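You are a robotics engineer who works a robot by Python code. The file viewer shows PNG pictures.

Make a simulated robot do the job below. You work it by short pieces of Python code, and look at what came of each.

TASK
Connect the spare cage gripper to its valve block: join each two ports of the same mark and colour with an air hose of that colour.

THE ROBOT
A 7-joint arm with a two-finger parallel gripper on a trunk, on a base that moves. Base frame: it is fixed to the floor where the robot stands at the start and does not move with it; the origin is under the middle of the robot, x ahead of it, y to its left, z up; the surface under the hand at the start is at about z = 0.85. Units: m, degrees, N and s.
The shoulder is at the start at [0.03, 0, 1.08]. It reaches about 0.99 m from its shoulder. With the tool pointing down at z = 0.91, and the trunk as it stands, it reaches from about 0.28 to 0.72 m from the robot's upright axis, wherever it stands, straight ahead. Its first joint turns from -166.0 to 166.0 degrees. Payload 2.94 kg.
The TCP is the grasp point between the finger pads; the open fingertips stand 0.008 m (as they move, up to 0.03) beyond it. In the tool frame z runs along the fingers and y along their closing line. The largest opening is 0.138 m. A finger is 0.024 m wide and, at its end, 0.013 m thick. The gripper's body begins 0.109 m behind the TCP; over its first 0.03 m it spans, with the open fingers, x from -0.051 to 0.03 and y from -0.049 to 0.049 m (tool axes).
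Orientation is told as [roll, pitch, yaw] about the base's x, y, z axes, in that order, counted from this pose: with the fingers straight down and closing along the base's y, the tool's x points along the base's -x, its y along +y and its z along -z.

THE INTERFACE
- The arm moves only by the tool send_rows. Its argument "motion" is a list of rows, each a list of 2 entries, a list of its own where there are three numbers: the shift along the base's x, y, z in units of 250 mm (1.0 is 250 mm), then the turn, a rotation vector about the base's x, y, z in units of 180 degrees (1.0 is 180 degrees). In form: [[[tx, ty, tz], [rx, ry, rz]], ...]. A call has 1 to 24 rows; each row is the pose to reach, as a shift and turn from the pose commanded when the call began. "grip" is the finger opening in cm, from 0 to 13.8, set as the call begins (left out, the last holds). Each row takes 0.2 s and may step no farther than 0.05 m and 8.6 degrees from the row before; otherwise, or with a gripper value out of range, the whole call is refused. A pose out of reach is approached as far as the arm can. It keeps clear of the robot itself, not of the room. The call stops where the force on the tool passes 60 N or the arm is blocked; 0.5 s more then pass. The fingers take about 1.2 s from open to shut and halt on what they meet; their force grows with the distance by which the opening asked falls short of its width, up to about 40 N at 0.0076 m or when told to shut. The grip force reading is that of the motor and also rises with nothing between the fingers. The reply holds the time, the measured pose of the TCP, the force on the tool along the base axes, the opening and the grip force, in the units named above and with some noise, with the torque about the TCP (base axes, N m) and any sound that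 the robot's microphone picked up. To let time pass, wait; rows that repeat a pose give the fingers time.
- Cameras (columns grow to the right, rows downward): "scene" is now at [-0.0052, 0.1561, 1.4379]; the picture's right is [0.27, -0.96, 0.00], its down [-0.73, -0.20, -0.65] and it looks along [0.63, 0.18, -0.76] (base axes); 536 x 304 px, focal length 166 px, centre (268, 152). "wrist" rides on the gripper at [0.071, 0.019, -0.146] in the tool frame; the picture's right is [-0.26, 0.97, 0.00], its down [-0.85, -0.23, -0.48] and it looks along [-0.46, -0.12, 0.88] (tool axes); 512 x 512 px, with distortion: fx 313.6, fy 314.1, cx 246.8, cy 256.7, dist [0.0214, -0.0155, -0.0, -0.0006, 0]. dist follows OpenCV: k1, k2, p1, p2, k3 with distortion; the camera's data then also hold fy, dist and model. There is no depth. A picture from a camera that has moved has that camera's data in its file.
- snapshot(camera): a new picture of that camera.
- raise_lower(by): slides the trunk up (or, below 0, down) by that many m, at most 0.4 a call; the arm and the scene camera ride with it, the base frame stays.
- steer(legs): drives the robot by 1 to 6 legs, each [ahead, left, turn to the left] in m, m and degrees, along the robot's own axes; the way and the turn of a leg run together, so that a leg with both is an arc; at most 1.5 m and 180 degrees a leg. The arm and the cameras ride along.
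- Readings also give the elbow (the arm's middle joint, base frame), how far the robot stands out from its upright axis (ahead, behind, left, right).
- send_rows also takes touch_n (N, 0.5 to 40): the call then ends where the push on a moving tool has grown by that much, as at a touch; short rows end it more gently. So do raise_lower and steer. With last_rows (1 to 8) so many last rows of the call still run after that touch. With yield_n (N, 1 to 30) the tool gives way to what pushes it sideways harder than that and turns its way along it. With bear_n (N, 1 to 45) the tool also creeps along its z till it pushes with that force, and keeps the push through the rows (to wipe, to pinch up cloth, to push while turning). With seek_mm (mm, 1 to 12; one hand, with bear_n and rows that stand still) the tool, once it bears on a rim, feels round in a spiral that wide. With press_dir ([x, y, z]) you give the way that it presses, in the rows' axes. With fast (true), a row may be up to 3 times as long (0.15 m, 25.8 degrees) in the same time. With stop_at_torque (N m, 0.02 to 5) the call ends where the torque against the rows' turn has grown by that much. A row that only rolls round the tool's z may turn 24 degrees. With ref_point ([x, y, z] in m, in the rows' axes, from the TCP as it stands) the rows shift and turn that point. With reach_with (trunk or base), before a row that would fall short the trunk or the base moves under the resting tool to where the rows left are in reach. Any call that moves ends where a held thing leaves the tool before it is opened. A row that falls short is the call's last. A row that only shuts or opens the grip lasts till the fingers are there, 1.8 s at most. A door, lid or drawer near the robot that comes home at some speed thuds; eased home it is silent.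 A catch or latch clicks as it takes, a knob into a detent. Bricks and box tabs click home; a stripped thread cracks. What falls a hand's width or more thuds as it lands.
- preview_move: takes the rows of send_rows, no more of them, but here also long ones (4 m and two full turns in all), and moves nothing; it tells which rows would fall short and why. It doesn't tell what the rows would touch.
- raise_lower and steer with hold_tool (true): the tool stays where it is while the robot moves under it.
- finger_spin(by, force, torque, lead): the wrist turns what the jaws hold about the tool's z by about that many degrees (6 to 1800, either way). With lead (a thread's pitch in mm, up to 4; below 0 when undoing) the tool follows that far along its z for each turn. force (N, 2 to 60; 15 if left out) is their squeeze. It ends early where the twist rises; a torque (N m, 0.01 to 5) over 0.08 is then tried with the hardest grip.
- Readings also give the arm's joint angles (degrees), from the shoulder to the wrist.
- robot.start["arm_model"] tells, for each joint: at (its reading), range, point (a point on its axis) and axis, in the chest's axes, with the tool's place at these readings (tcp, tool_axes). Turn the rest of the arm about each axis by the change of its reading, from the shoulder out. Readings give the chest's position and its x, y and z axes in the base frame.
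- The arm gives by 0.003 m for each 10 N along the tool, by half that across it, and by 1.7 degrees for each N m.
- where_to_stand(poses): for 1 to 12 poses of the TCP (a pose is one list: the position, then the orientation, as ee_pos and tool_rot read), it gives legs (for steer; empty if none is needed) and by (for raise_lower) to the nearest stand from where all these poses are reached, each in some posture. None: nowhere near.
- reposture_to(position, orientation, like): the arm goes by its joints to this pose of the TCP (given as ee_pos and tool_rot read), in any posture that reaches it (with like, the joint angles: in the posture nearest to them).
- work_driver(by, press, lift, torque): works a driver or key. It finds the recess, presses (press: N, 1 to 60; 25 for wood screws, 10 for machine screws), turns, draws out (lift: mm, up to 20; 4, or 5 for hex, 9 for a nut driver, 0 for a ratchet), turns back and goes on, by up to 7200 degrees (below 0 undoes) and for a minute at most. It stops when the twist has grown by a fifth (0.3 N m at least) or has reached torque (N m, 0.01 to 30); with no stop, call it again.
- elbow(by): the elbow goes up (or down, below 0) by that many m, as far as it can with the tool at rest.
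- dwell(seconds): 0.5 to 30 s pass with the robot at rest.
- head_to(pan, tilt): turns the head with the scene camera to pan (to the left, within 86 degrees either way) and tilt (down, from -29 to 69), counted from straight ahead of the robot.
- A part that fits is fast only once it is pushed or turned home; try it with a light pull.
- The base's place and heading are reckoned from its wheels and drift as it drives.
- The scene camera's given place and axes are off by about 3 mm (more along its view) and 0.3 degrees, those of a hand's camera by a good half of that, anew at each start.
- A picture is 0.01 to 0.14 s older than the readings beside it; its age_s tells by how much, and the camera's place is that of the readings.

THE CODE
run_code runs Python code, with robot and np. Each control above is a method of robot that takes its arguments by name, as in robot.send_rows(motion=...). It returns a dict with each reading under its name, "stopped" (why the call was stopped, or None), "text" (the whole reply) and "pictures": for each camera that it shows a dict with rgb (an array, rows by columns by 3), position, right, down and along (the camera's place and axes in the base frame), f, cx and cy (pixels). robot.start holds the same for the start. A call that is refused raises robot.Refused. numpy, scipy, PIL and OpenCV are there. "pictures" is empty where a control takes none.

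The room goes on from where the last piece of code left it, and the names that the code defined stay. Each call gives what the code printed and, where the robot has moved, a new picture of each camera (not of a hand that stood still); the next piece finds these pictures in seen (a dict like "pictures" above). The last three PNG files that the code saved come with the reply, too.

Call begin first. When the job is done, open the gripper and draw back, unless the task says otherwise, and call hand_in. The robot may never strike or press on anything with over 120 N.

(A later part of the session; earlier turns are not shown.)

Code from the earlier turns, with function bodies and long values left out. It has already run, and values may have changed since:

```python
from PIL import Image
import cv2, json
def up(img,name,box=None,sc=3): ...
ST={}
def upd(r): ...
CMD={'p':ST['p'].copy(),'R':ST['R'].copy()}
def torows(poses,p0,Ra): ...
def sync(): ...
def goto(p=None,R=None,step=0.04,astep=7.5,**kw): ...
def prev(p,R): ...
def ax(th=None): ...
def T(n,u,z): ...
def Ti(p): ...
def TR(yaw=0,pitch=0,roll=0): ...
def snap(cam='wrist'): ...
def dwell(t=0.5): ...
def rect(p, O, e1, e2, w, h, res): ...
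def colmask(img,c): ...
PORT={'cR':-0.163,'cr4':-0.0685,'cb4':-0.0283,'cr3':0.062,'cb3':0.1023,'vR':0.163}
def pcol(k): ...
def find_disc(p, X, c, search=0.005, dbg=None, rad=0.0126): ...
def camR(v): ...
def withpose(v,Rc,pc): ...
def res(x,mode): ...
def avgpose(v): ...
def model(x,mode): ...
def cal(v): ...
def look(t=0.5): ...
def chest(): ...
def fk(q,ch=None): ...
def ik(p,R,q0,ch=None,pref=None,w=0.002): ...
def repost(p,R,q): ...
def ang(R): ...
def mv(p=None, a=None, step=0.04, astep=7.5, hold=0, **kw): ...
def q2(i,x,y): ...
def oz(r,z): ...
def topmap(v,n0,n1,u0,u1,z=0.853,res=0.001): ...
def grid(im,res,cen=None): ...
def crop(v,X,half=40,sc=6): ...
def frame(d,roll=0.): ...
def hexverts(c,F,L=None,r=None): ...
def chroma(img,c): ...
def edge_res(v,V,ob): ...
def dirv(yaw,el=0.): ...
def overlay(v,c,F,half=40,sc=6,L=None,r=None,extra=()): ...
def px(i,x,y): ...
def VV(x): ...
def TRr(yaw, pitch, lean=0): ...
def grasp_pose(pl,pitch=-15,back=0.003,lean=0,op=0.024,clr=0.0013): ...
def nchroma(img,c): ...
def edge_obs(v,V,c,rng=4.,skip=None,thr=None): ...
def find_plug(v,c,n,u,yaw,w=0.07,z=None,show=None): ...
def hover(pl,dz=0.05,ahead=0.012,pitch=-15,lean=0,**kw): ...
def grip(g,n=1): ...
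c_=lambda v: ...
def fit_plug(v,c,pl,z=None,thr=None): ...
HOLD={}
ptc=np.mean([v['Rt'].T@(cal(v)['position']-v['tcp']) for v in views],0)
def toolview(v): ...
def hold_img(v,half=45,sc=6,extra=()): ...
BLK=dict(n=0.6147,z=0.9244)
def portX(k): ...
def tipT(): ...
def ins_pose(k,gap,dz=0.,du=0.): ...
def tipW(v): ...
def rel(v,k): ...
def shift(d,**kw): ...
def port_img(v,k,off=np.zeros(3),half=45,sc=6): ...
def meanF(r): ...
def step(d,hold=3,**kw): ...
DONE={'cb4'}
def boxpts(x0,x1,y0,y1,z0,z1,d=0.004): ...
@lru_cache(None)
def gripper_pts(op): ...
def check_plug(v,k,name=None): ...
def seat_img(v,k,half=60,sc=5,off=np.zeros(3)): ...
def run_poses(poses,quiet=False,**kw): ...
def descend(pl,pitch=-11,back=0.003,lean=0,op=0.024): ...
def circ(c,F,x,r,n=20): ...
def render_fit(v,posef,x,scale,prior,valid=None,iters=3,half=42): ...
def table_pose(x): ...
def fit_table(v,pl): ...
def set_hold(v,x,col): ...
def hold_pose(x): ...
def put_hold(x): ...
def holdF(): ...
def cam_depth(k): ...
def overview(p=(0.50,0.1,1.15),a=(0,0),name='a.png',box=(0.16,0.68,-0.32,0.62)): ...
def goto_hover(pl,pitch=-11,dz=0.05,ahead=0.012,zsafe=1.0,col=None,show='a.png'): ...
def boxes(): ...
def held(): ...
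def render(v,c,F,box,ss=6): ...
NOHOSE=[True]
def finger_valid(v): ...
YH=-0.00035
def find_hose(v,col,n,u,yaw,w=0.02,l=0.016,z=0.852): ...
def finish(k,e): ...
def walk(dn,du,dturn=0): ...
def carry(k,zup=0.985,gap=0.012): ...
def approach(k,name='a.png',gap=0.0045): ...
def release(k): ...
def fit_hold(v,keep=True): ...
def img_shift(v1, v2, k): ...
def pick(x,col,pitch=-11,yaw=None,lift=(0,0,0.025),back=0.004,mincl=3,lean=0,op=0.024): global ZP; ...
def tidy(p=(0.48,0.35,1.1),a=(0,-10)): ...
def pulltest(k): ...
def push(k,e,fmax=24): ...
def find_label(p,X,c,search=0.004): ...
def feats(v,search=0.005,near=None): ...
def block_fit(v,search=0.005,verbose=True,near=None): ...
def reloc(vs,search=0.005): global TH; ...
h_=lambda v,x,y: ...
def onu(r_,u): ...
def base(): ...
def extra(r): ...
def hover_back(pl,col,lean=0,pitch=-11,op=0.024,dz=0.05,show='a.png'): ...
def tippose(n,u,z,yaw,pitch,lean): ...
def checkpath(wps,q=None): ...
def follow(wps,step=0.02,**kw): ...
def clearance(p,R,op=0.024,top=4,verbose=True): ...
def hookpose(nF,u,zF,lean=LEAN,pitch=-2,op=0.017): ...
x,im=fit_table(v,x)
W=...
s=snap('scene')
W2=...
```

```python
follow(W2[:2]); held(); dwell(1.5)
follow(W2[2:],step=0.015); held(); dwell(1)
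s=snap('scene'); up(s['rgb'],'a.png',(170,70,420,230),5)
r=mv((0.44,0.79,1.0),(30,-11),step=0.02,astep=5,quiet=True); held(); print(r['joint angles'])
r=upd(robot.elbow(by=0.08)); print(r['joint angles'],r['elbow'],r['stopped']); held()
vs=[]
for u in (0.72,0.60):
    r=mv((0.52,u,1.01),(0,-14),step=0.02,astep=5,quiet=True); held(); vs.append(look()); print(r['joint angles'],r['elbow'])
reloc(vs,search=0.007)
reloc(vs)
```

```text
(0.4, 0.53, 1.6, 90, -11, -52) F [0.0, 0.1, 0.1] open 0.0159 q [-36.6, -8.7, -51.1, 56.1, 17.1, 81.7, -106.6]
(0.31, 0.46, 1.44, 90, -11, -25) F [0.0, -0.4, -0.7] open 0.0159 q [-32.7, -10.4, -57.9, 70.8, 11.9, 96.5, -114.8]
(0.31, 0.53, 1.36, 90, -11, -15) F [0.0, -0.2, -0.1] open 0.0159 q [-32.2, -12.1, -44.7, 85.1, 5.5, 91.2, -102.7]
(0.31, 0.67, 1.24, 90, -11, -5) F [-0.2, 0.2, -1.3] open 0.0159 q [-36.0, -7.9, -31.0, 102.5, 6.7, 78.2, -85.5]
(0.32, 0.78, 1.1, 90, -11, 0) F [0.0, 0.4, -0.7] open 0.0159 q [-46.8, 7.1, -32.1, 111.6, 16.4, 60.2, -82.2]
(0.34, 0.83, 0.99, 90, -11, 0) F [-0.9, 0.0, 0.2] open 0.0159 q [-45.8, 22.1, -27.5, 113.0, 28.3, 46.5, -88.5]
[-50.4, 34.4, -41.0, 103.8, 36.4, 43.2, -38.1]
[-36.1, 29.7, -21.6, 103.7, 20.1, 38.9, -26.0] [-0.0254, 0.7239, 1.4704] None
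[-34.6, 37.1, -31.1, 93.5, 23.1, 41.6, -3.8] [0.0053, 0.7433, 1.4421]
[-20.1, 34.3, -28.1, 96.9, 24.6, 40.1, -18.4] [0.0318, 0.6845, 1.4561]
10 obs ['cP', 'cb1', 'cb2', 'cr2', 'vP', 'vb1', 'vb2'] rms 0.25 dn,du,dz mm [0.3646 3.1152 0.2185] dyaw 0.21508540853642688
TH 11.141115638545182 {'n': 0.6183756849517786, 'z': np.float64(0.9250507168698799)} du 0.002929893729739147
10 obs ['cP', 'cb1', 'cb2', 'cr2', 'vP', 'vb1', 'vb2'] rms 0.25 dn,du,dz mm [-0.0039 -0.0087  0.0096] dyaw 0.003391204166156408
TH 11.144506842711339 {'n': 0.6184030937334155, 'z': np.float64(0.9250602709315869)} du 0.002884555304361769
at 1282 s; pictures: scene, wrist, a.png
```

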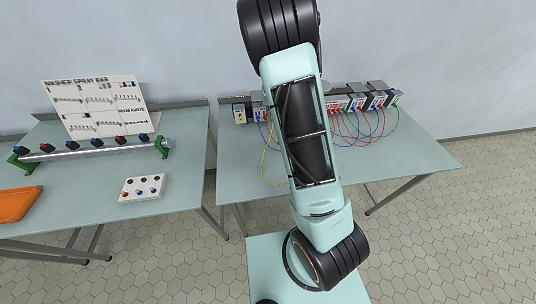

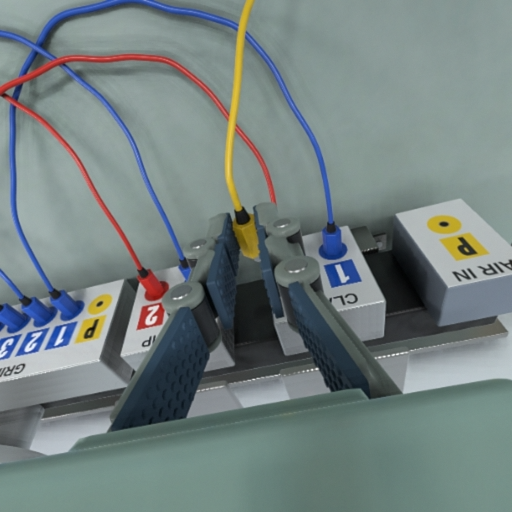

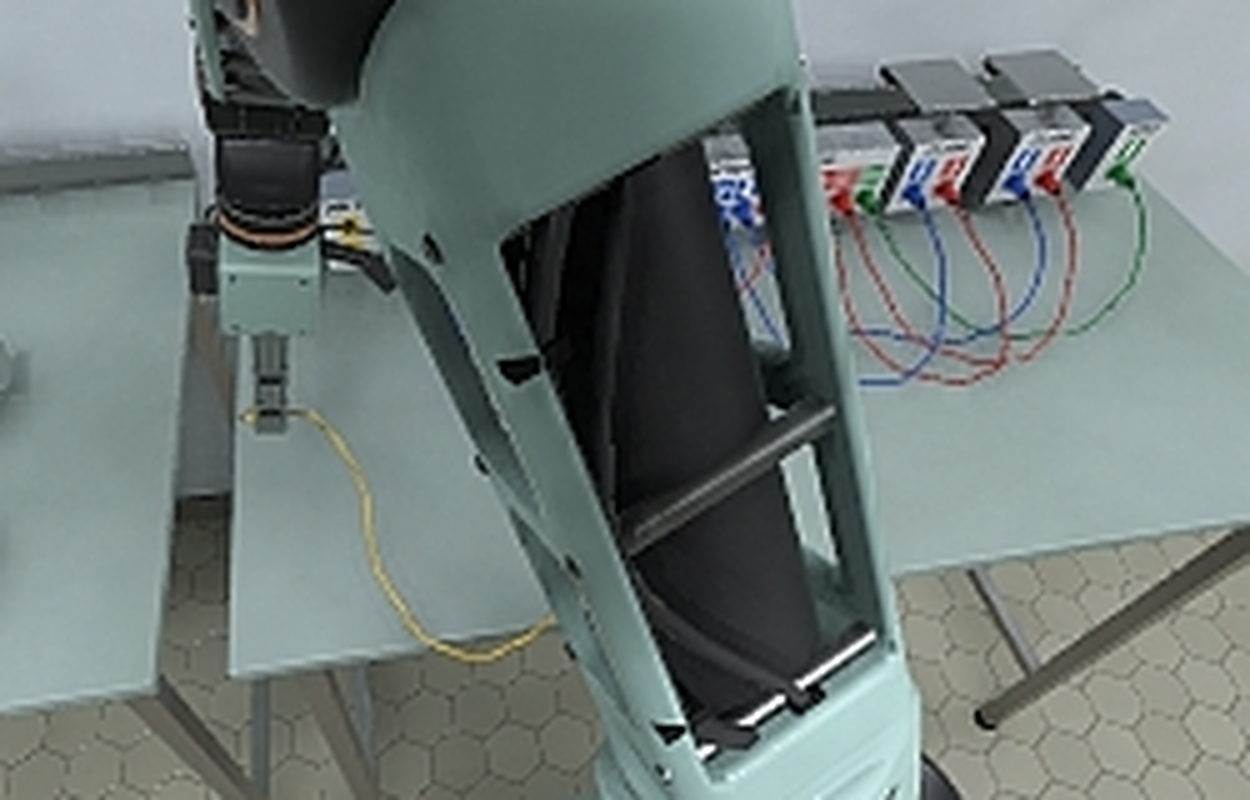

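```python
e=carry('cP'); print(ST['r']['joint angles'])
```

```text
hold fit mm [-5.3806 -0.7715 27.9341] tilt 11.1 roll 20 rms 8.8 open 0.0152
marks ['cb1L', 'cr1L'] offset mm [-1.043   0.4223 -0.0342] rms 0.20
port-tip mm [  6.7302  -0.2862 -16.8128] dir [ 1.0001 -0.0016 -0.002 ]
marks ['cb1L', 'cr1L'] offset mm [-0.8042  0.985   1.2951] rms 0.15
port-tip mm [3.8737 0.2228 0.1966] dir [ 1.    -0.002 -0.003]
[-29.9, 52.4, -27.0, 73.8, 24.3, 48.5, 0.3] F [-0.0161  0.1255 -0.14  ] 0.0152
clear [(6.3, 'tip+1', 'air'), (6.3, 'tip-1', 'air'), (9.5, 'knuckle+1', 'air'), (9.6, 'knuckle-1', 'air')]
[-29.9, 52.4, -27.0, 73.8, 24.3, 48.6, 0.3]
at 1289 s; pictures: scene, wrist, c.png, a.png
```

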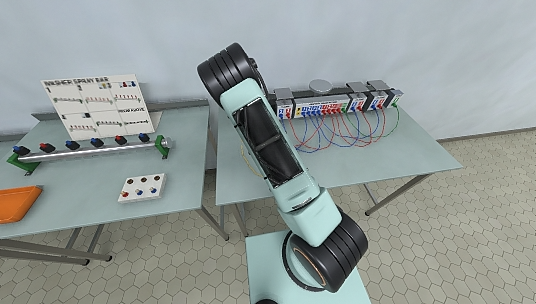

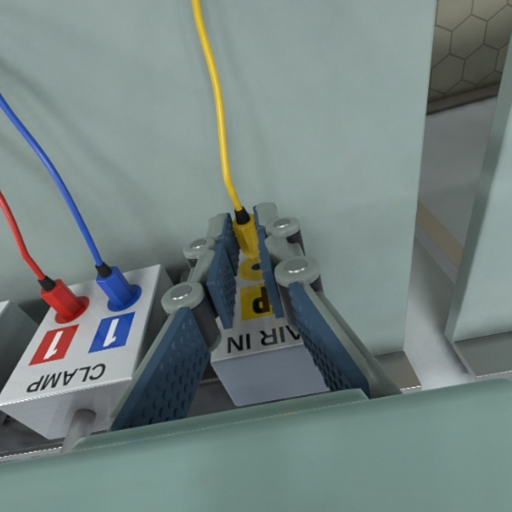

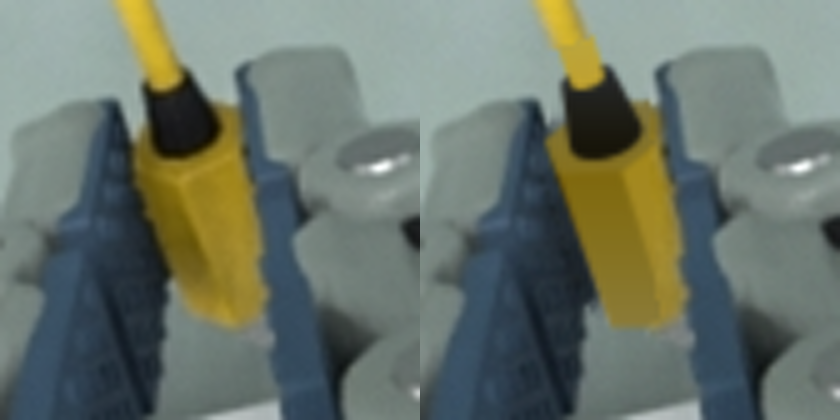

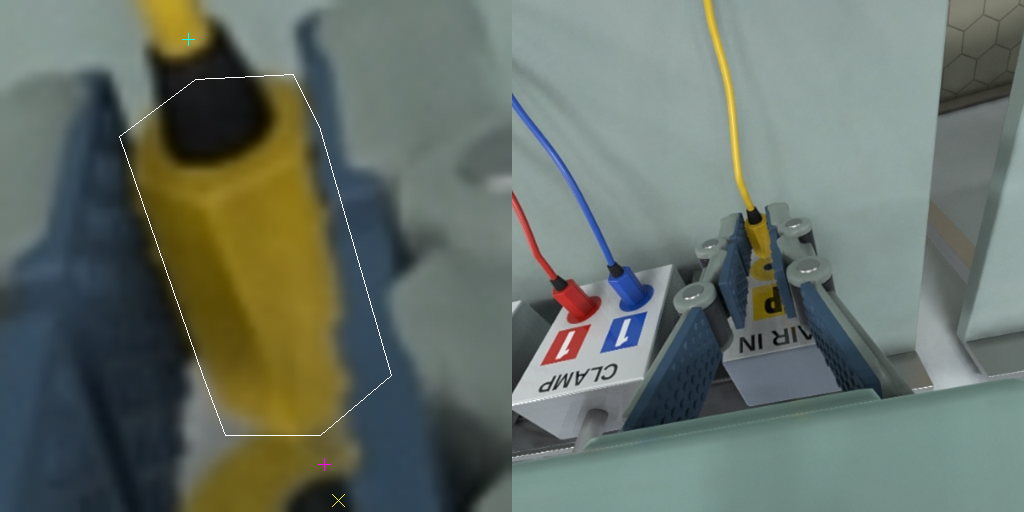

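```python
r=shift([-0.02,0,0.01],step=0.01,quiet=True); r=shift([-0.035,0,0.03],step=0.015,quiet=True); held()
v=look(); tv=toolview(v); valid=finger_valid(v); x0=HOLD['x0'].copy(); x0[3]=10.1; los=x0[:3]-ptc; los/=np.linalg.norm(los)
res=[]; NOHOSE[0]=True
for rl in (20,30,-20,-10):
    xs=x0.copy(); xs[4]=rl
    o=render_fit(tv,hold_pose,xs,np.array([2e-4,2e-4,2e-4,1,3]),lambda x:[((x[:3]-x0[:3])@los)/0.001,(x[1]-YH)/0.0003,(x[3]-x0[3])/1.0,(x[4]-rl)/10],valid=valid,iters=3)
    print(rl,o[0][:3]*1000,o[0][3:],'rms %.2f'%o[1],'along los %.2f'%((o[0][:3]-x0[:3])@los*1000)); res.append(o)
NOHOSE[0]=False
Image.fromarray(np.vstack([np.hstack([res[0][2],res[1][2][:,420:]]),np.hstack([res[2][2],res[3][2][:,420:]])])).save('a.png'); print(v['open'])
```

```text
20 [-5.8346 -0.7829 29.3331] [10.8582 26.4387] rms 9.79 along los 3.58
30 [-6.2351 -0.9594 30.7676] [12.0094 41.6279] rms 9.70 along los 5.06
-20 [-6.4141 -0.9807 31.1277] [ 11.6827 -18.0588] rms 9.67 along los 5.46
-10 [-6.3208 -0.9403 30.8318] [ 11.6192 -17.9313] rms 9.66 along los 5.15
0.0152
at 1292 s; pictures: scene, wrist, a.png
```

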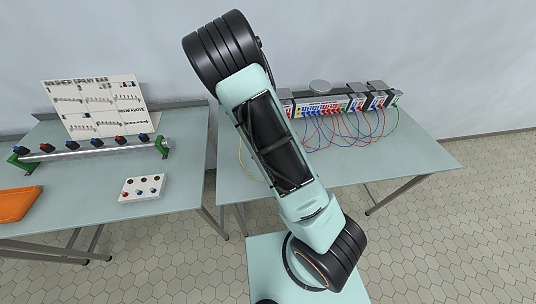

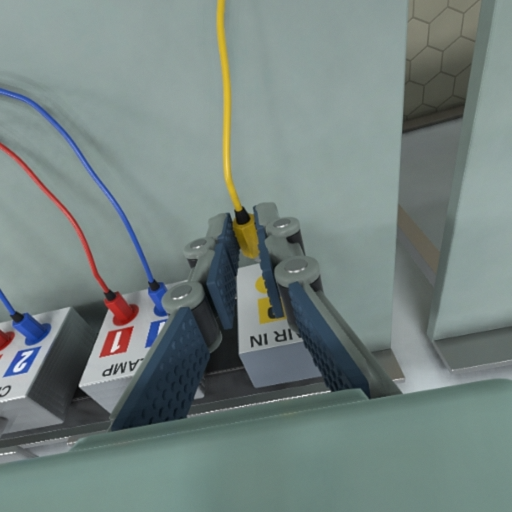

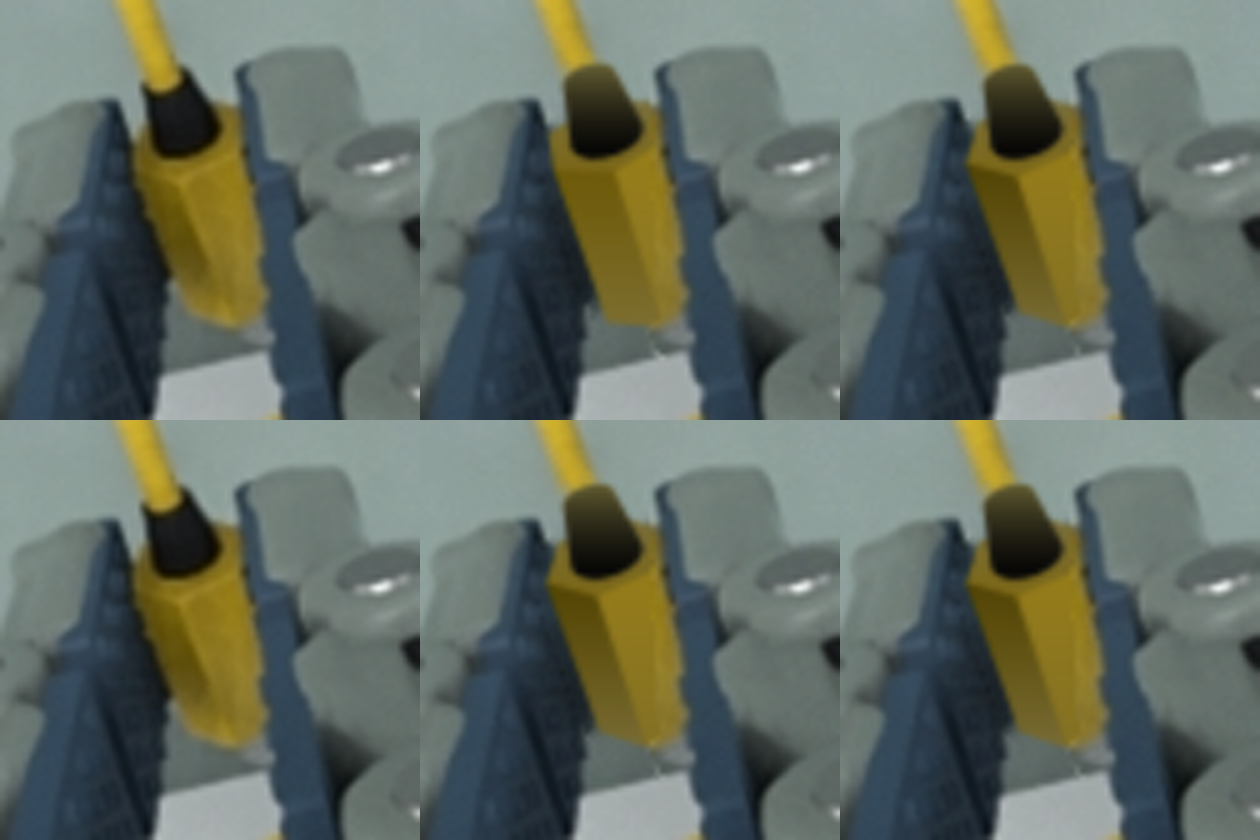

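```python
p,R=grasp_pose([0.50,0.77,0],-11,0.004,0,0.024,0); clearance(p,R)
c=Ti(p); mv((c[0],c[1],Ti(CMD['p'])[2]),(0,-11),step=0.015,quiet=True); held()
r=goto(p+[0,0,0.008],R,step=0.012,quiet=True)
r=goto(p-[0,0,0.003],R,step=0.0015,quiet=True,touch_n=2.5); print(r['stopped'],r['opening'],Ti(ST['p']-p)*1000)
r=grip(2.4)
goto(CMD['p']+[0,0,0.02],step=0.005,quiet=True)
r=goto(p+dirv(0)*0.012+[0,0,0.05],R,step=0.01,quiet=True)
v=look(); x=find_plug(v,'y',0.50,0.77,0); x,im=fit_table(v,x)
Image.fromarray(np.hstack([np.vstack([im,np.zeros((92,840,3),np.uint8)]),v['rgb']])).save('a.png')
```

```text
clear [(99.2, 'body', 'air'), (107.0, 'body', 'c1'), (107.3, 'body', 'cb1'), (110.8, 'knuckle-1', 'cb1')]
stopped in row 6: the force on the tool changed by as much as was asked; the commanded pose now lies on the row's line, as far along as the tool got 0.0152 [-0.3072  1.0364  1.6615]
plug y n,u,yaw [ 0.5013  0.7681 -0.3909] rms 1.04 pts 53 score 42
table fit n,u,yaw,el,roll [ 0.5005  0.768  -0.2049  1.3731  1.369 ] rms 4.3
at 1300 s; pictures: scene, wrist, a.png
```

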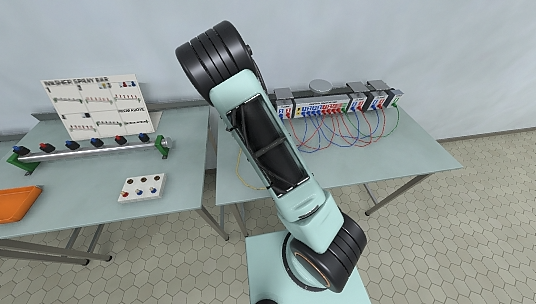

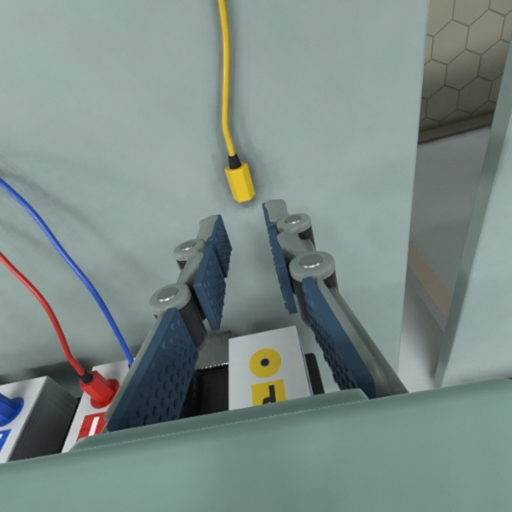

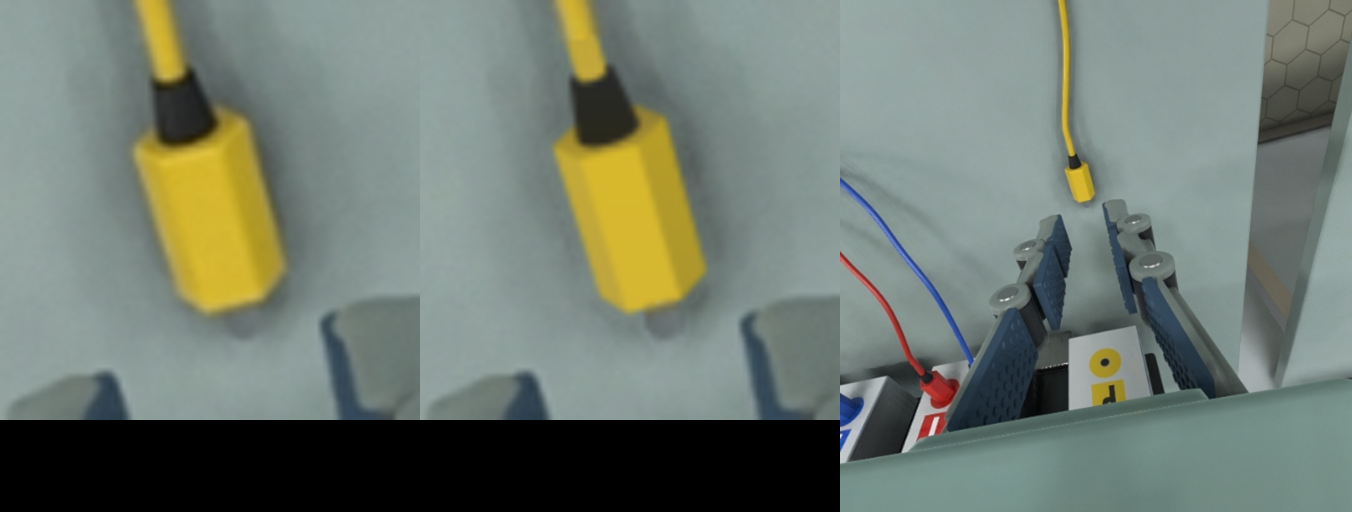

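```python
v2=pick(x,'y')
e=carry('cP'); print(ST['r']['joint angles'])
```

```text
clear [(98.6, 'body', 'air'), (106.0, 'body', 'c1')]
in hand [-3.9603  1.5083 30.7863] tilt 11.2 yaw off 0.2
corr mm [-0.3158  1.8316  0.    ] touch True dz mm -0.5 F [0.1432 0.0024 0.57  ]
pre-close [ 0.501   0.7699  0.2525 -0.1996 -1.8538] rms 4.5
in hand [-5.0896 -0.5196 26.428 ] tilt 11.2 yaw off 0.4
open 0.0162 40.2 F [ 0.0275 -0.0156  0.03  ]
hold fit mm [-5.1598 -0.3559 26.8211] tilt 11.9 roll 1 rms 6.6 open 0.0162
hold fit mm [-5.3161 -0.3857 26.7926] tilt 11.2 roll 1 rms 6.8 open 0.0162
marks ['cb1L', 'cr1L'] offset mm [-0.5574  0.6705  0.9174] rms 0.11
port-tip mm [  5.2948   1.4699 -17.567 ] dir [ 1.     -0.0022  0.0029]
marks ['cb1L', 'cr1L'] offset mm [-1.0406  0.4672 -0.2306] rms 0.19
port-tip mm [4.6644 0.3457 0.081 ] dir [ 1.     -0.0016  0.0036]
[-28.6, 51.5, -24.5, 74.6, 21.9, 47.1, 1.5] F [0.2829 0.5048 0.09  ] 0.0162
clear [(6.7, 'tip+1', 'air'), (6.8, 'tip-1', 'air'), (10.2, 'knuckle+1', 'air'), (10.3, 'knuckle-1', 'air')]
[-28.6, 51.5, -24.5, 74.6, 21.9, 47.1, 1.5]
at 1315 s; pictures: scene, wrist, b.png, c.png, a.png
```

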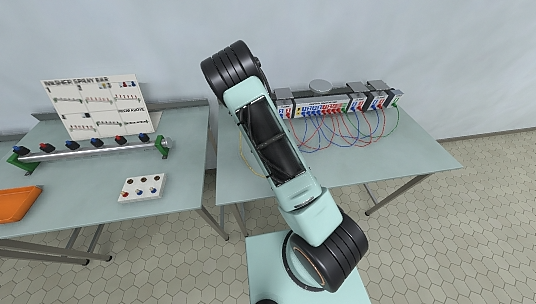

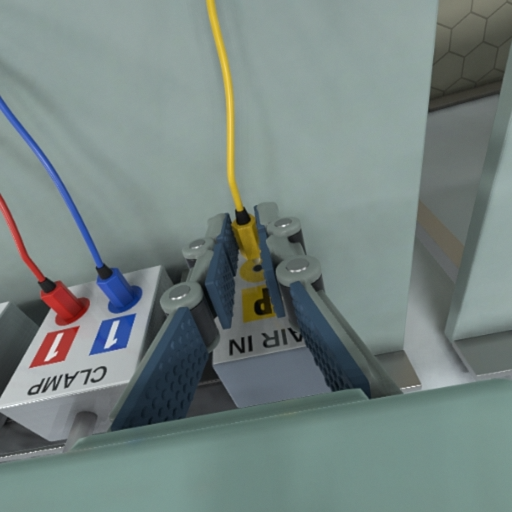

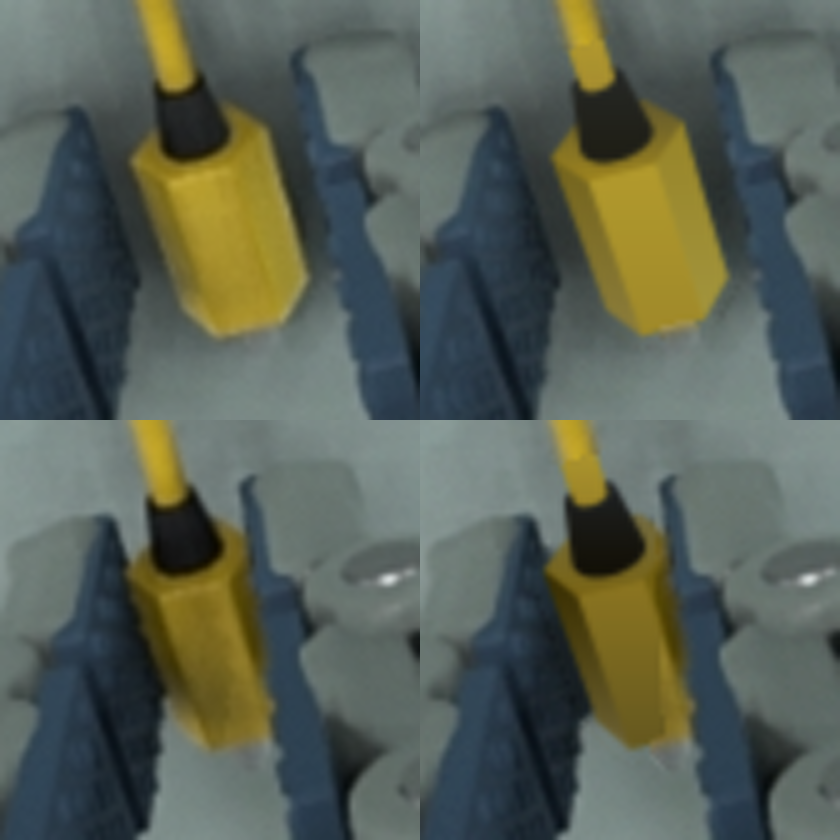

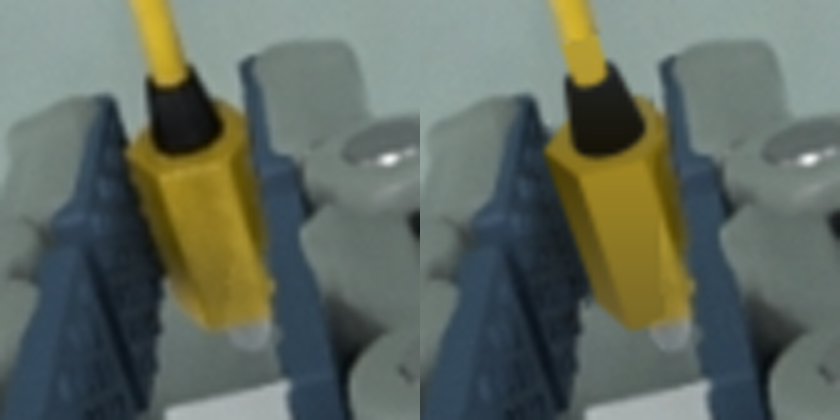

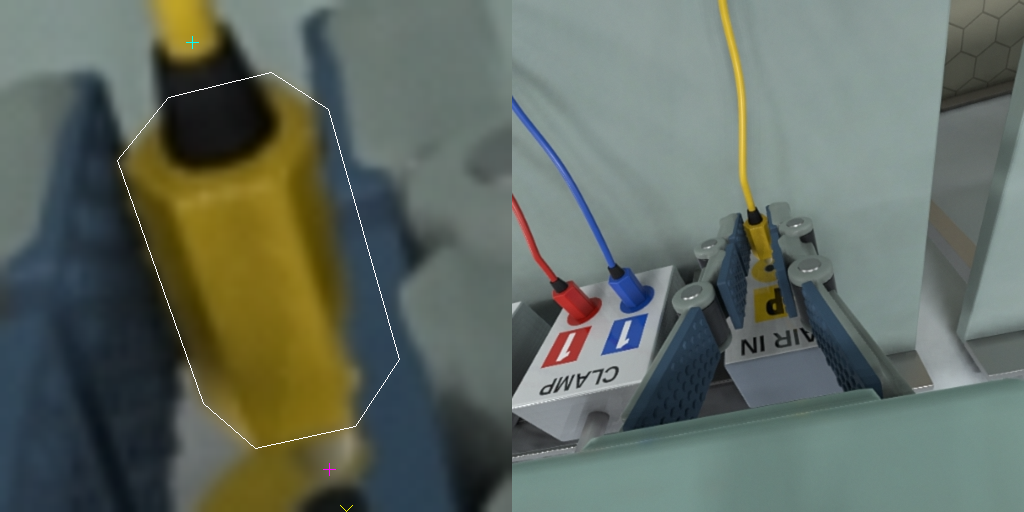

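```python
e2=np.array(e); e2[1]-=0.0004
if finish('cP',e2):
    v=overview((0.38,0.58,1.17),(0,0),box=(0.12,0.68,0.15,0.95))
```

```text
| ['heard: snap']
0:(0.0 -0.3 -0.1) 2:(0.1 -0.1 -0.0) 4:(-1.5 -0.8 -1.5) 6:(-3.9 -1.0 -1.6) 8:(-6.0 -0.9 -0.4) 10:(-7.9 -1.7 -0.7) 12:(-10.6 -1.9 0.4) 14:(-13.0 -2.2 0.4) 16:(-11.2 -1.6 -1.1)SNAP 18:(-14.4 -1.9 0.7) 20:(-19.1 -2.0 0.6)
seated depth [-11.2768   1.5224   1.9116] snap True
pull [ 4.0088 -1.4318 -3.09  ] label shift px [0.25 0.75]
rest [ 1.9597 -1.5378 -1.1   ]
OK 0.0162
released 0.0212 0.1 [ 0.7629 -0.6803  0.01  ] []
q [-28.2, 11.9, -36.5, 99.1, 7.4, 71.2, -9.7] elbow [-0.0844, 0.6275, 1.5187]
at 1333 s; pictures: scene, wrist, b.png, a.png
```

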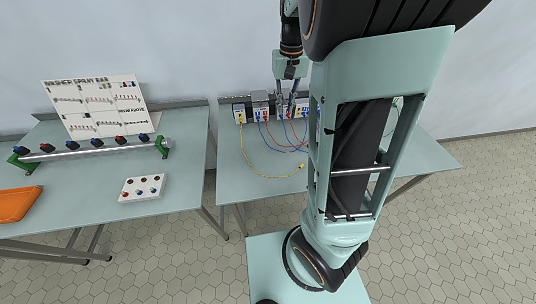

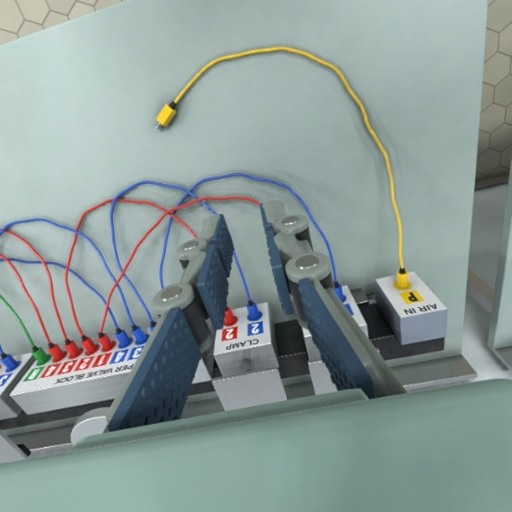

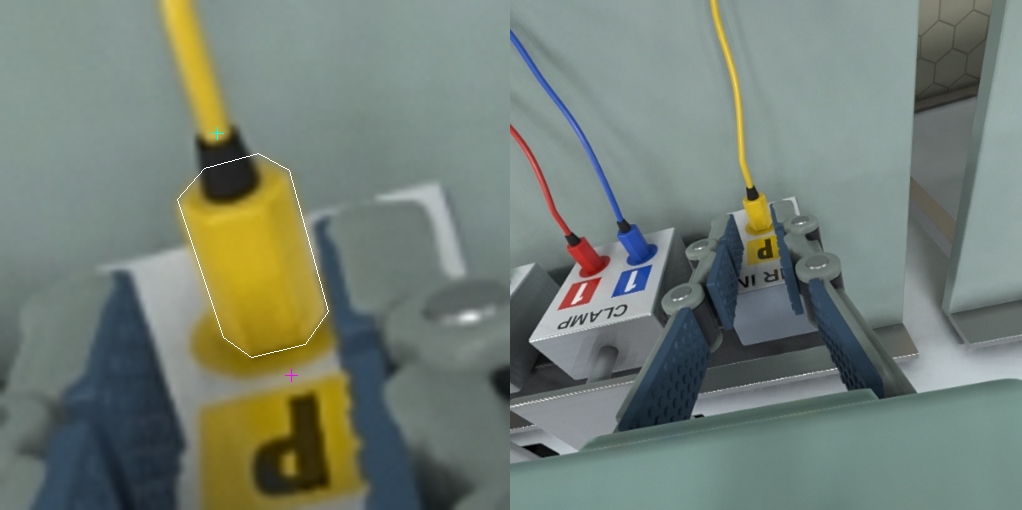

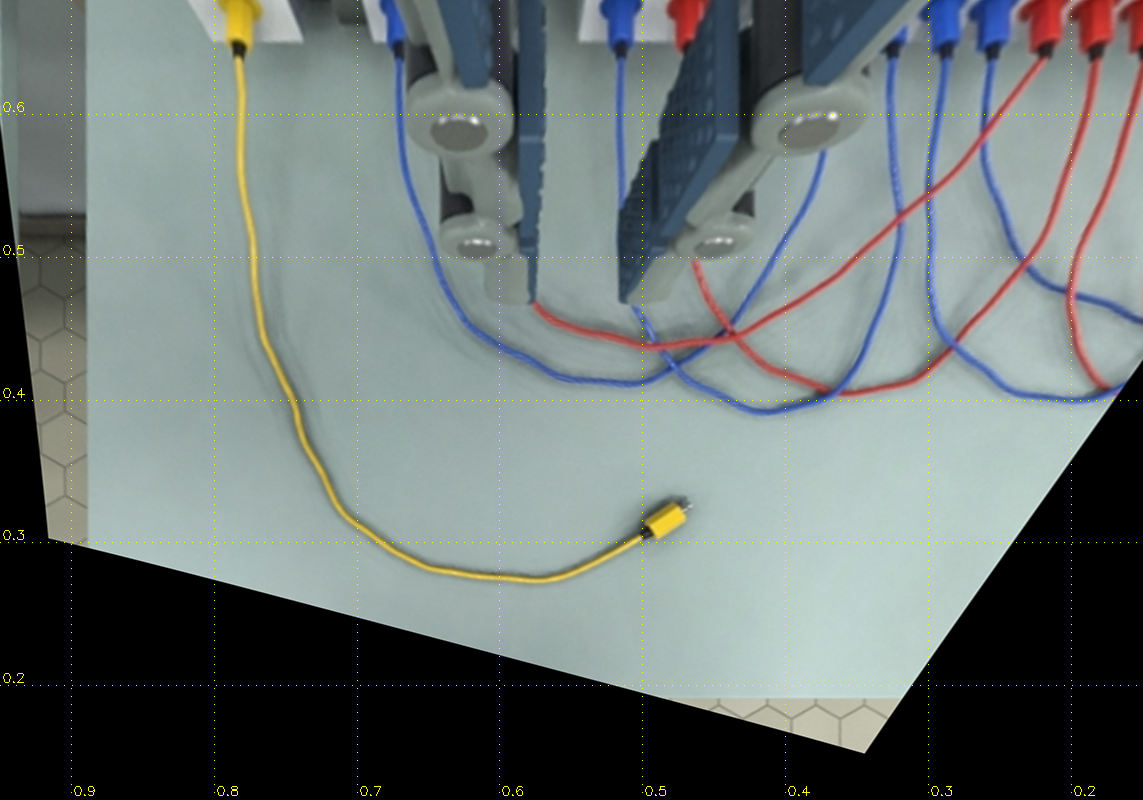

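```python
tidy((0.38,0.52,1.08),(-30,-10))
x=goto_hover([0.315,0.483,-55],col='y')
```

```text
t 1336.3 pos [0.2731 0.5856 1.0797] rot [0.1, -10.0, -18.7] F [-0.1, -0.8, -0.9] T [0.01, 0.02, 0.01] open 0.0212 ff 0.0 stop None
   | stops so far: 1
q [4.4, 10.0, -4.9, 115.4, -3.6, 45.4, 23.5]
q [4.8, 22.3, -10.0, 131.1, -10.7, 19.1, 51.4] elbow [-0.0018, 0.5906, 1.4938]
plug y n,u,yaw [  0.3143   0.4852 -56.4452] rms 1.11 pts 57 score 44
table fit n,u,yaw,el,roll [  0.3138   0.4859 -56.2277   1.8364  -0.48  ] rms 5.2
clear [(228.2, 'body', 'cr2'), (229.4, 'body', 'cb2'), (242.9, 'knuckle+1', 'cr2')]
at 1339 s; pictures: scene, wrist, a.png
```

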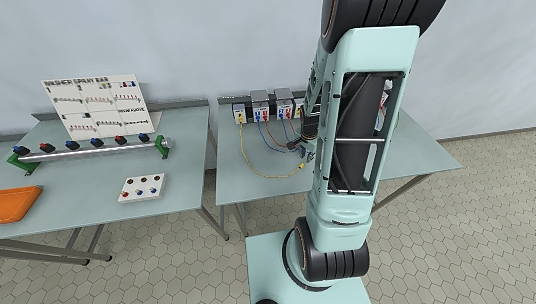

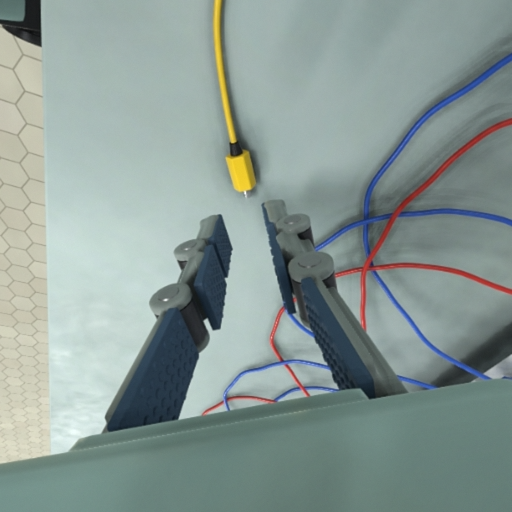

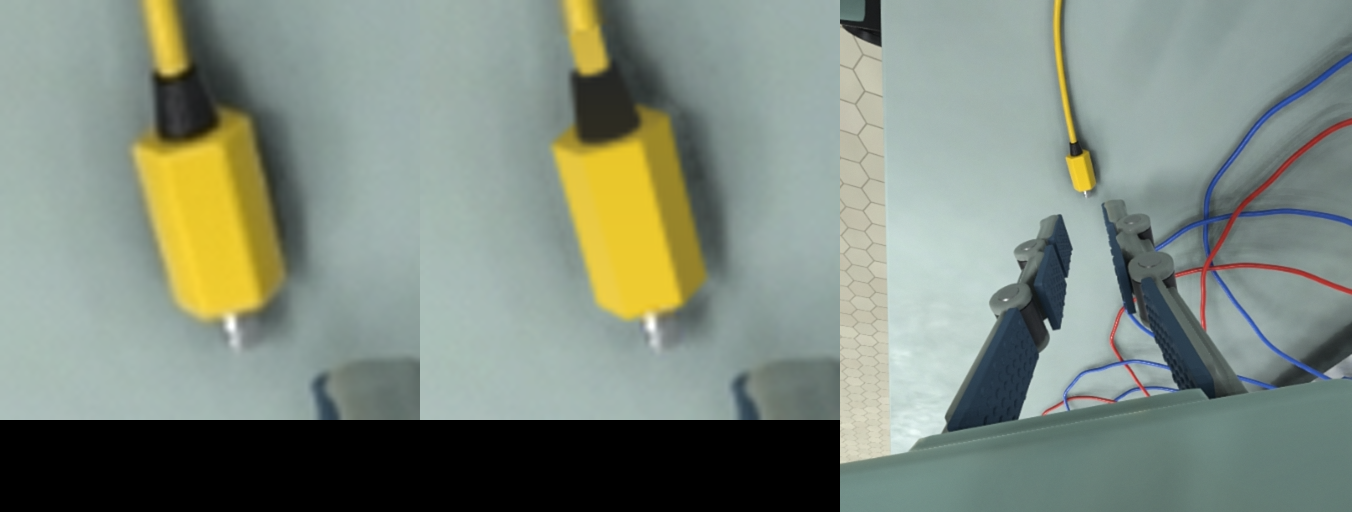

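```python
v2=pick(x,'y')
e=carry('vP'); print(ST['r']['joint angles'])
```

```text
clear [(228.8, 'body', 'cr2'), (229.9, 'body', 'cb2')]
in hand [-3.2684  2.3194 30.0441] tilt 9.1 yaw off 0.7
corr mm [1.3497 2.4269 0.    ] touch True dz mm -0.8 F [-0.0638  0.3489  0.14  ]
pre-close [  0.3134   0.4867 -55.4572   1.5468  -2.8223] rms 4.9
in hand [-4.5782 -0.0276 25.9524] tilt 9.3 yaw off 1.0
open 0.0158 40.0 F [-0.0822 -0.0552  0.05  ]
hold fit mm [-4.7451 -0.3654 26.1309] tilt 9.9 roll -0 rms 8.2 open 0.0158
hold fit mm [-5.2428 -0.2326 27.4678] tilt 7.0 roll 16 rms 7.1 open 0.0154
marks ['vr1L', 'vb4L', 'vb3L', 'cb2L', 'cr2L'] offset mm [-0.5916 -0.1727 -0.3002] rms 0.13
port-tip mm [  4.4252   0.4348 -18.5876] dir [1.     0.0015 0.0035]
marks ['vr1L', 'vb4L', 'vb3L', 'cb2L', 'cr2L'] offset mm [-1.0984 -0.034  -0.7364] rms 0.16
port-tip mm [ 4.5301 -0.1024  0.3786] dir [1.     0.0011 0.0033]
[21.8, 53.6, 10.0, 66.2, -7.5, 53.9, -11.8] F [-0.124   0.1467 -0.16  ] 0.0154
clear [(2.6, 'tip-1', 'vb1'), (7.3, 'tip+1', 'valve'), (7.3, 'tip-1', 'valve'), (8.5, 'knuckle-1', 'valve')]
[21.8, 53.5, 10.0, 66.2, -7.5, 53.9, -11.8]
at 1356 s; pictures: scene, wrist, b.png, c.png, a.png
```

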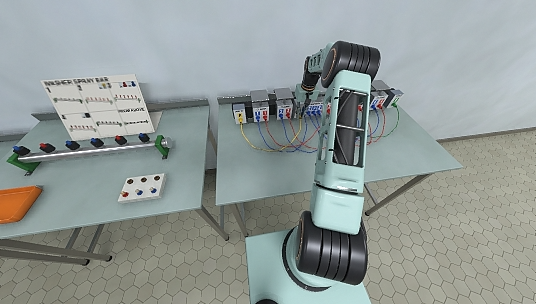

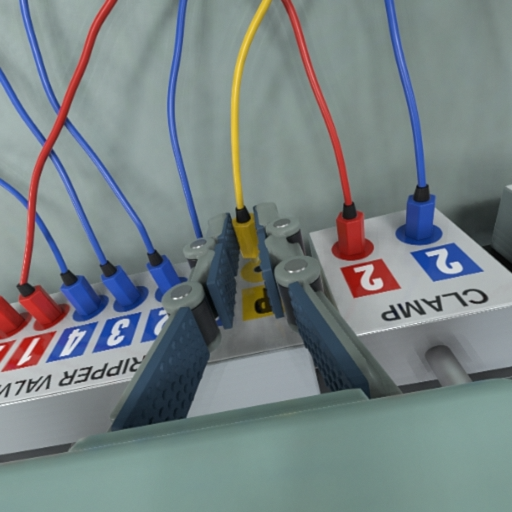

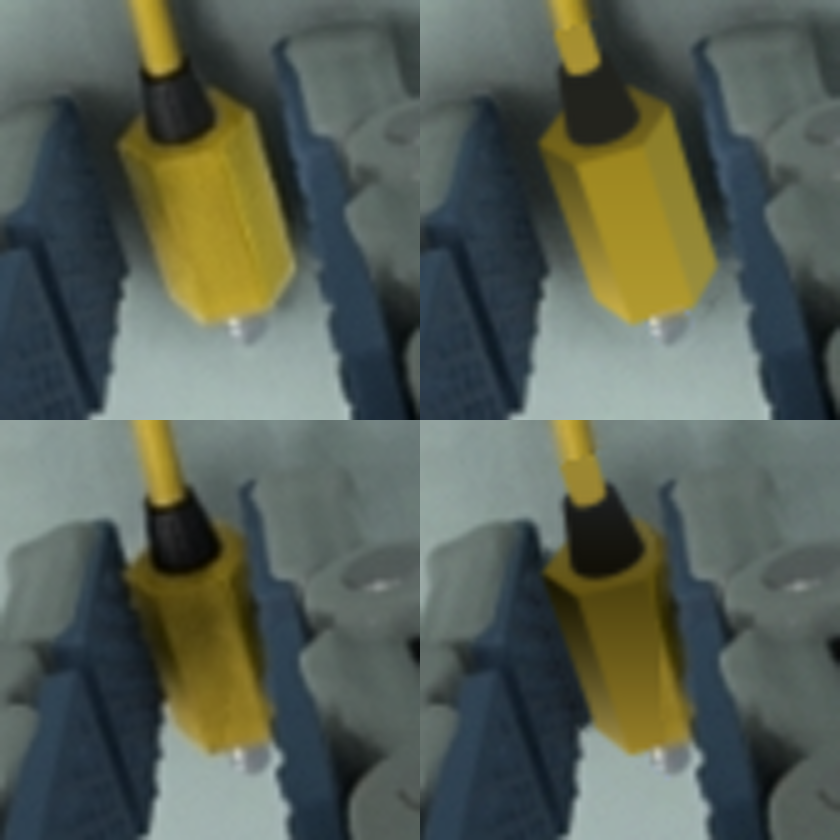

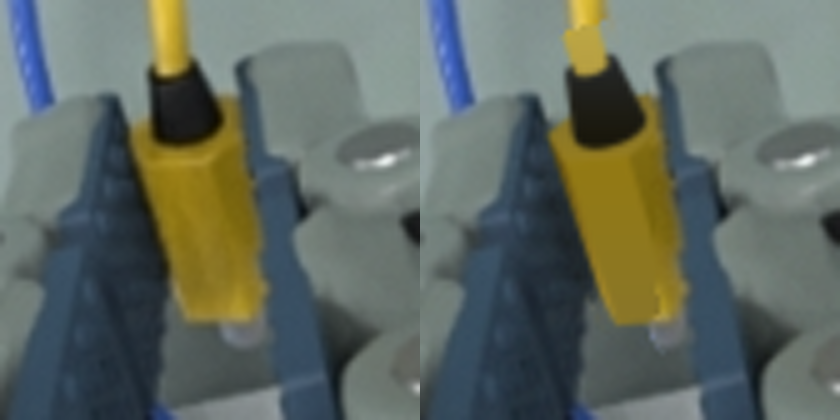

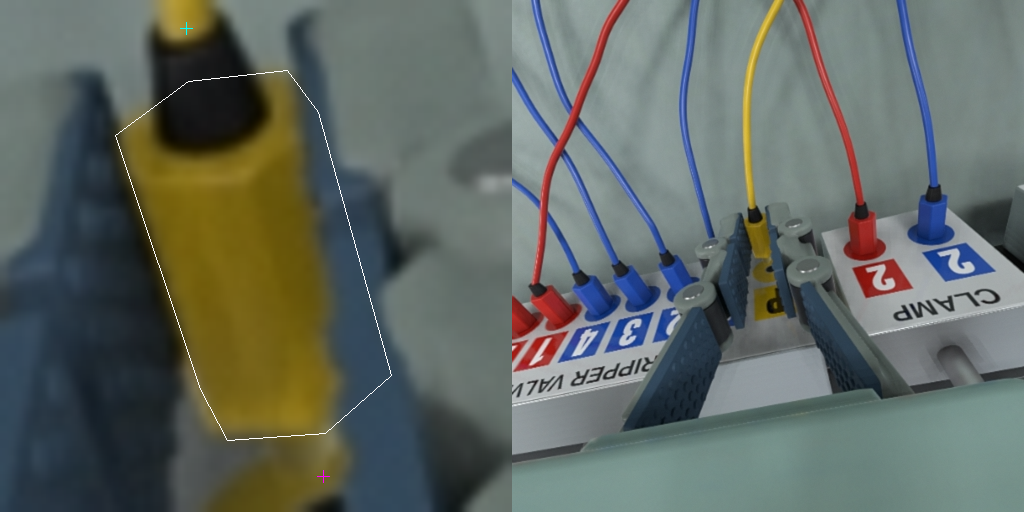

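```python
ok=finish('vP',e); print(len(DONE), sorted(set(PORT)-DONE))
```

```text
| ['heard: snap']
0:(0.1 -0.4 0.0) 2:(-1.4 1.0 0.7) 4:(-3.0 1.7 0.4) 6:(-4.8 1.6 0.6) 8:(-6.1 2.8 1.8) 10:(-10.0 2.7 3.4) 12:(-11.9 2.8 3.6) 14:(-11.4 2.5 1.7)SNAP 16:(-12.5 3.0 1.9) 18:(-16.1 3.0 2.6) 20:(-20.0 3.3 3.3)
seated depth [-9.9307 -0.7331 -0.1328] snap True
pull [ 5.9128  1.4036 -1.69  ] label shift px [0.25 1.  ]
rest [0.2939 1.4403 0.38  ]
OK 0.0146
released 0.0186 0.9 [0.006  0.6511 0.19  ] []
20 []
at 1371 s; pictures: scene, wrist, b.png
```

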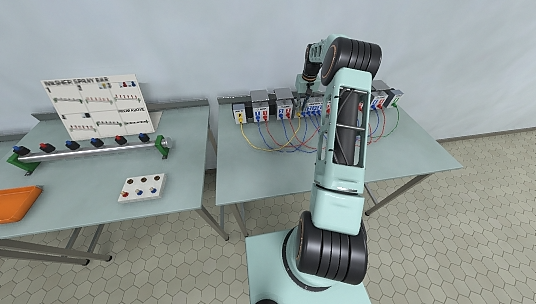

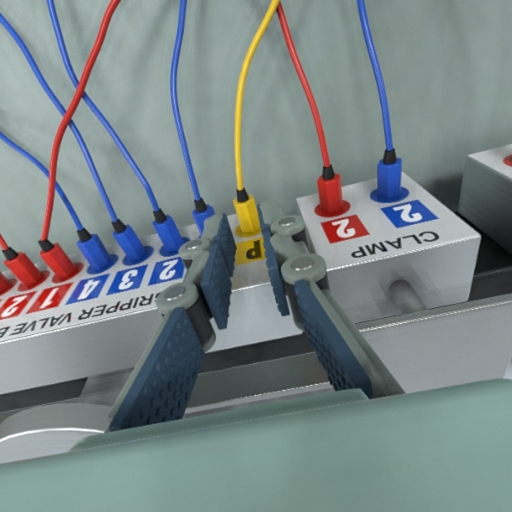

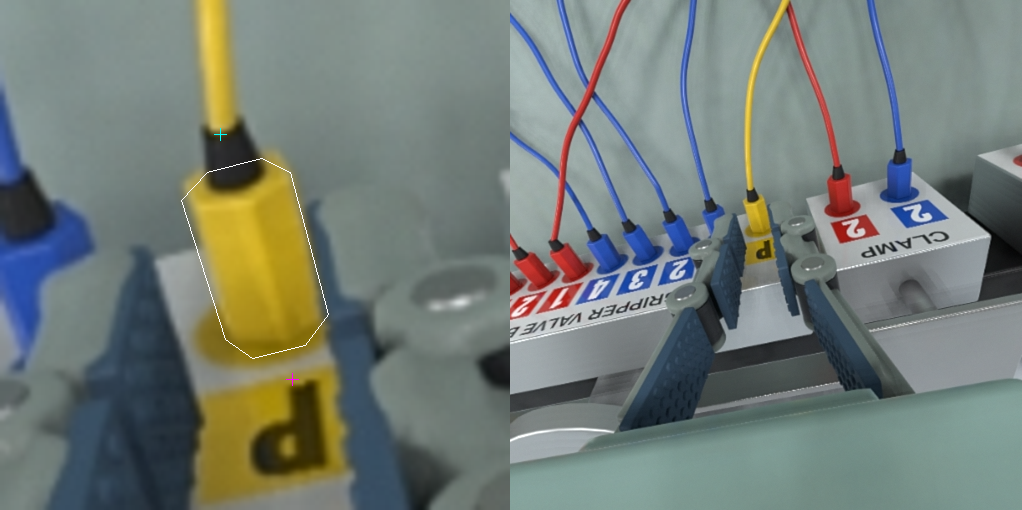

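```python
mv((0.53,0.45,1.06),(0,-8),quiet=True)
tidy((0.40,0.58,1.15),(0,-8)); grip(13.8)
walk(0,-0.31); walk(0.06,0)
FV=[]
for u in (0.68,0.46,0.26,0.06,-0.12):
    r=mv((0.55,u,1.07),(0,-4),quiet=True); FV.append(look()); print(u,r['joint angles'])
reloc(FV,search=0.008); reloc(FV)
rows=[]
for v,u in zip(FV,(0.68,0.46,0.26,0.06,-0.12)):
    im=np.ascontiguousarray(topmap(v,BLK['n']-0.06,BLK['n']+0.045,u-0.15,u+0.13,z=BLK['z'],res=0.00035))
    for k in PORT:
        c=int((u+0.13-PORT[k])/0.00035)
        if 0<=c<im.shape[1]:
            cv2.putText(im,k,(c-14,im.shape[0]-6),0,0.45,(255,255,255))
            rr=int((0.045+0.0245)/0.00035); cv2.line(im,(c-32,rr),(c-24,rr),(255,0,255),1); cv2.line(im,(c+24,rr),(c+32,rr),(255,0,255),1)
    rows.append(im)
Image.fromarray(np.vstack(rows[:3])).save('a.png'); Image.fromarray(np.vstack(rows[3:])).save('b.png')
```

```text
t 1378.3 pos [0.342  0.3454 1.1487] rot [-0.1, -8.1, 11.2] F [-0.6, 0.3, 0.3] T [0.0, -0.01, 0.02] open 0.1376 ff 0.1 stop None
   | stops so far: 1
base n,u [-0.088   0.2951] heading 11.8 chest z 1.174
t 1379.5 pos [0.4003 0.3577 1.1494] rot [-0.2, -8.1, 11.2] F [-0.4, -0.1, -0.4] T [0.01, 0.0, -0.03] open 0.1376 ff 0.0 stop None
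   | stops so far: 1
base n,u [-0.0264  0.2966] heading 11.6 chest z 1.1746
0.68 [-28.4, 52.5, 17.4, 49.0, -16.8, 77.4, 42.6]
0.46 [-3.7, 33.6, 19.3, 83.1, -13.5, 61.5, 26.1]
0.26 [16.4, 29.6, 16.6, 89.0, -9.2, 58.5, 2.8]
0.06 [34.2, 37.2, 15.2, 76.0, -8.3, 64.2, -18.5]
-0.12 [43.0, 57.2, 12.7, 39.0, -8.2, 81.3, -34.9]
22 obs ['cP', 'cR', 'cb1', 'cb2', 'cb3', 'cb4', 'cr1', 'cr2', 'cr3', 'cr4', 'vP', 'vR', 'vb1', 'vb3', 'vb4', 'vr1', 'vr2', 'vr3', 'vr4'] rms 0.36 dn,du,dz mm [-0.6396 -0.4127  0.3353] dyaw -0.1632382020830859
TH 10.981268640628253 {'n': 0.6169376340448285, 'z': np.float64(0.925395536501724)} du 0.004230173000074194
22 obs ['cP', 'cR', 'cb1', 'cb2', 'cb3', 'cb4', 'cr1', 'cr2', 'cr3', 'cr4', 'vP', 'vR', 'vb1', 'vb3', 'vb4', 'vr1', 'vr2', 'vr3', 'vr4'] rms 0.36 dn,du,dz mm [-0.0082  0.0022  0.0274] dyaw 0.0004121557797482037
TH 10.981680796408002 {'n': 0.6169315039745479, 'z': np.float64(0.9254229474613721)} du 0.0042279448410669496
at 1391 s; pictures: scene, wrist, a.png, b.png
```

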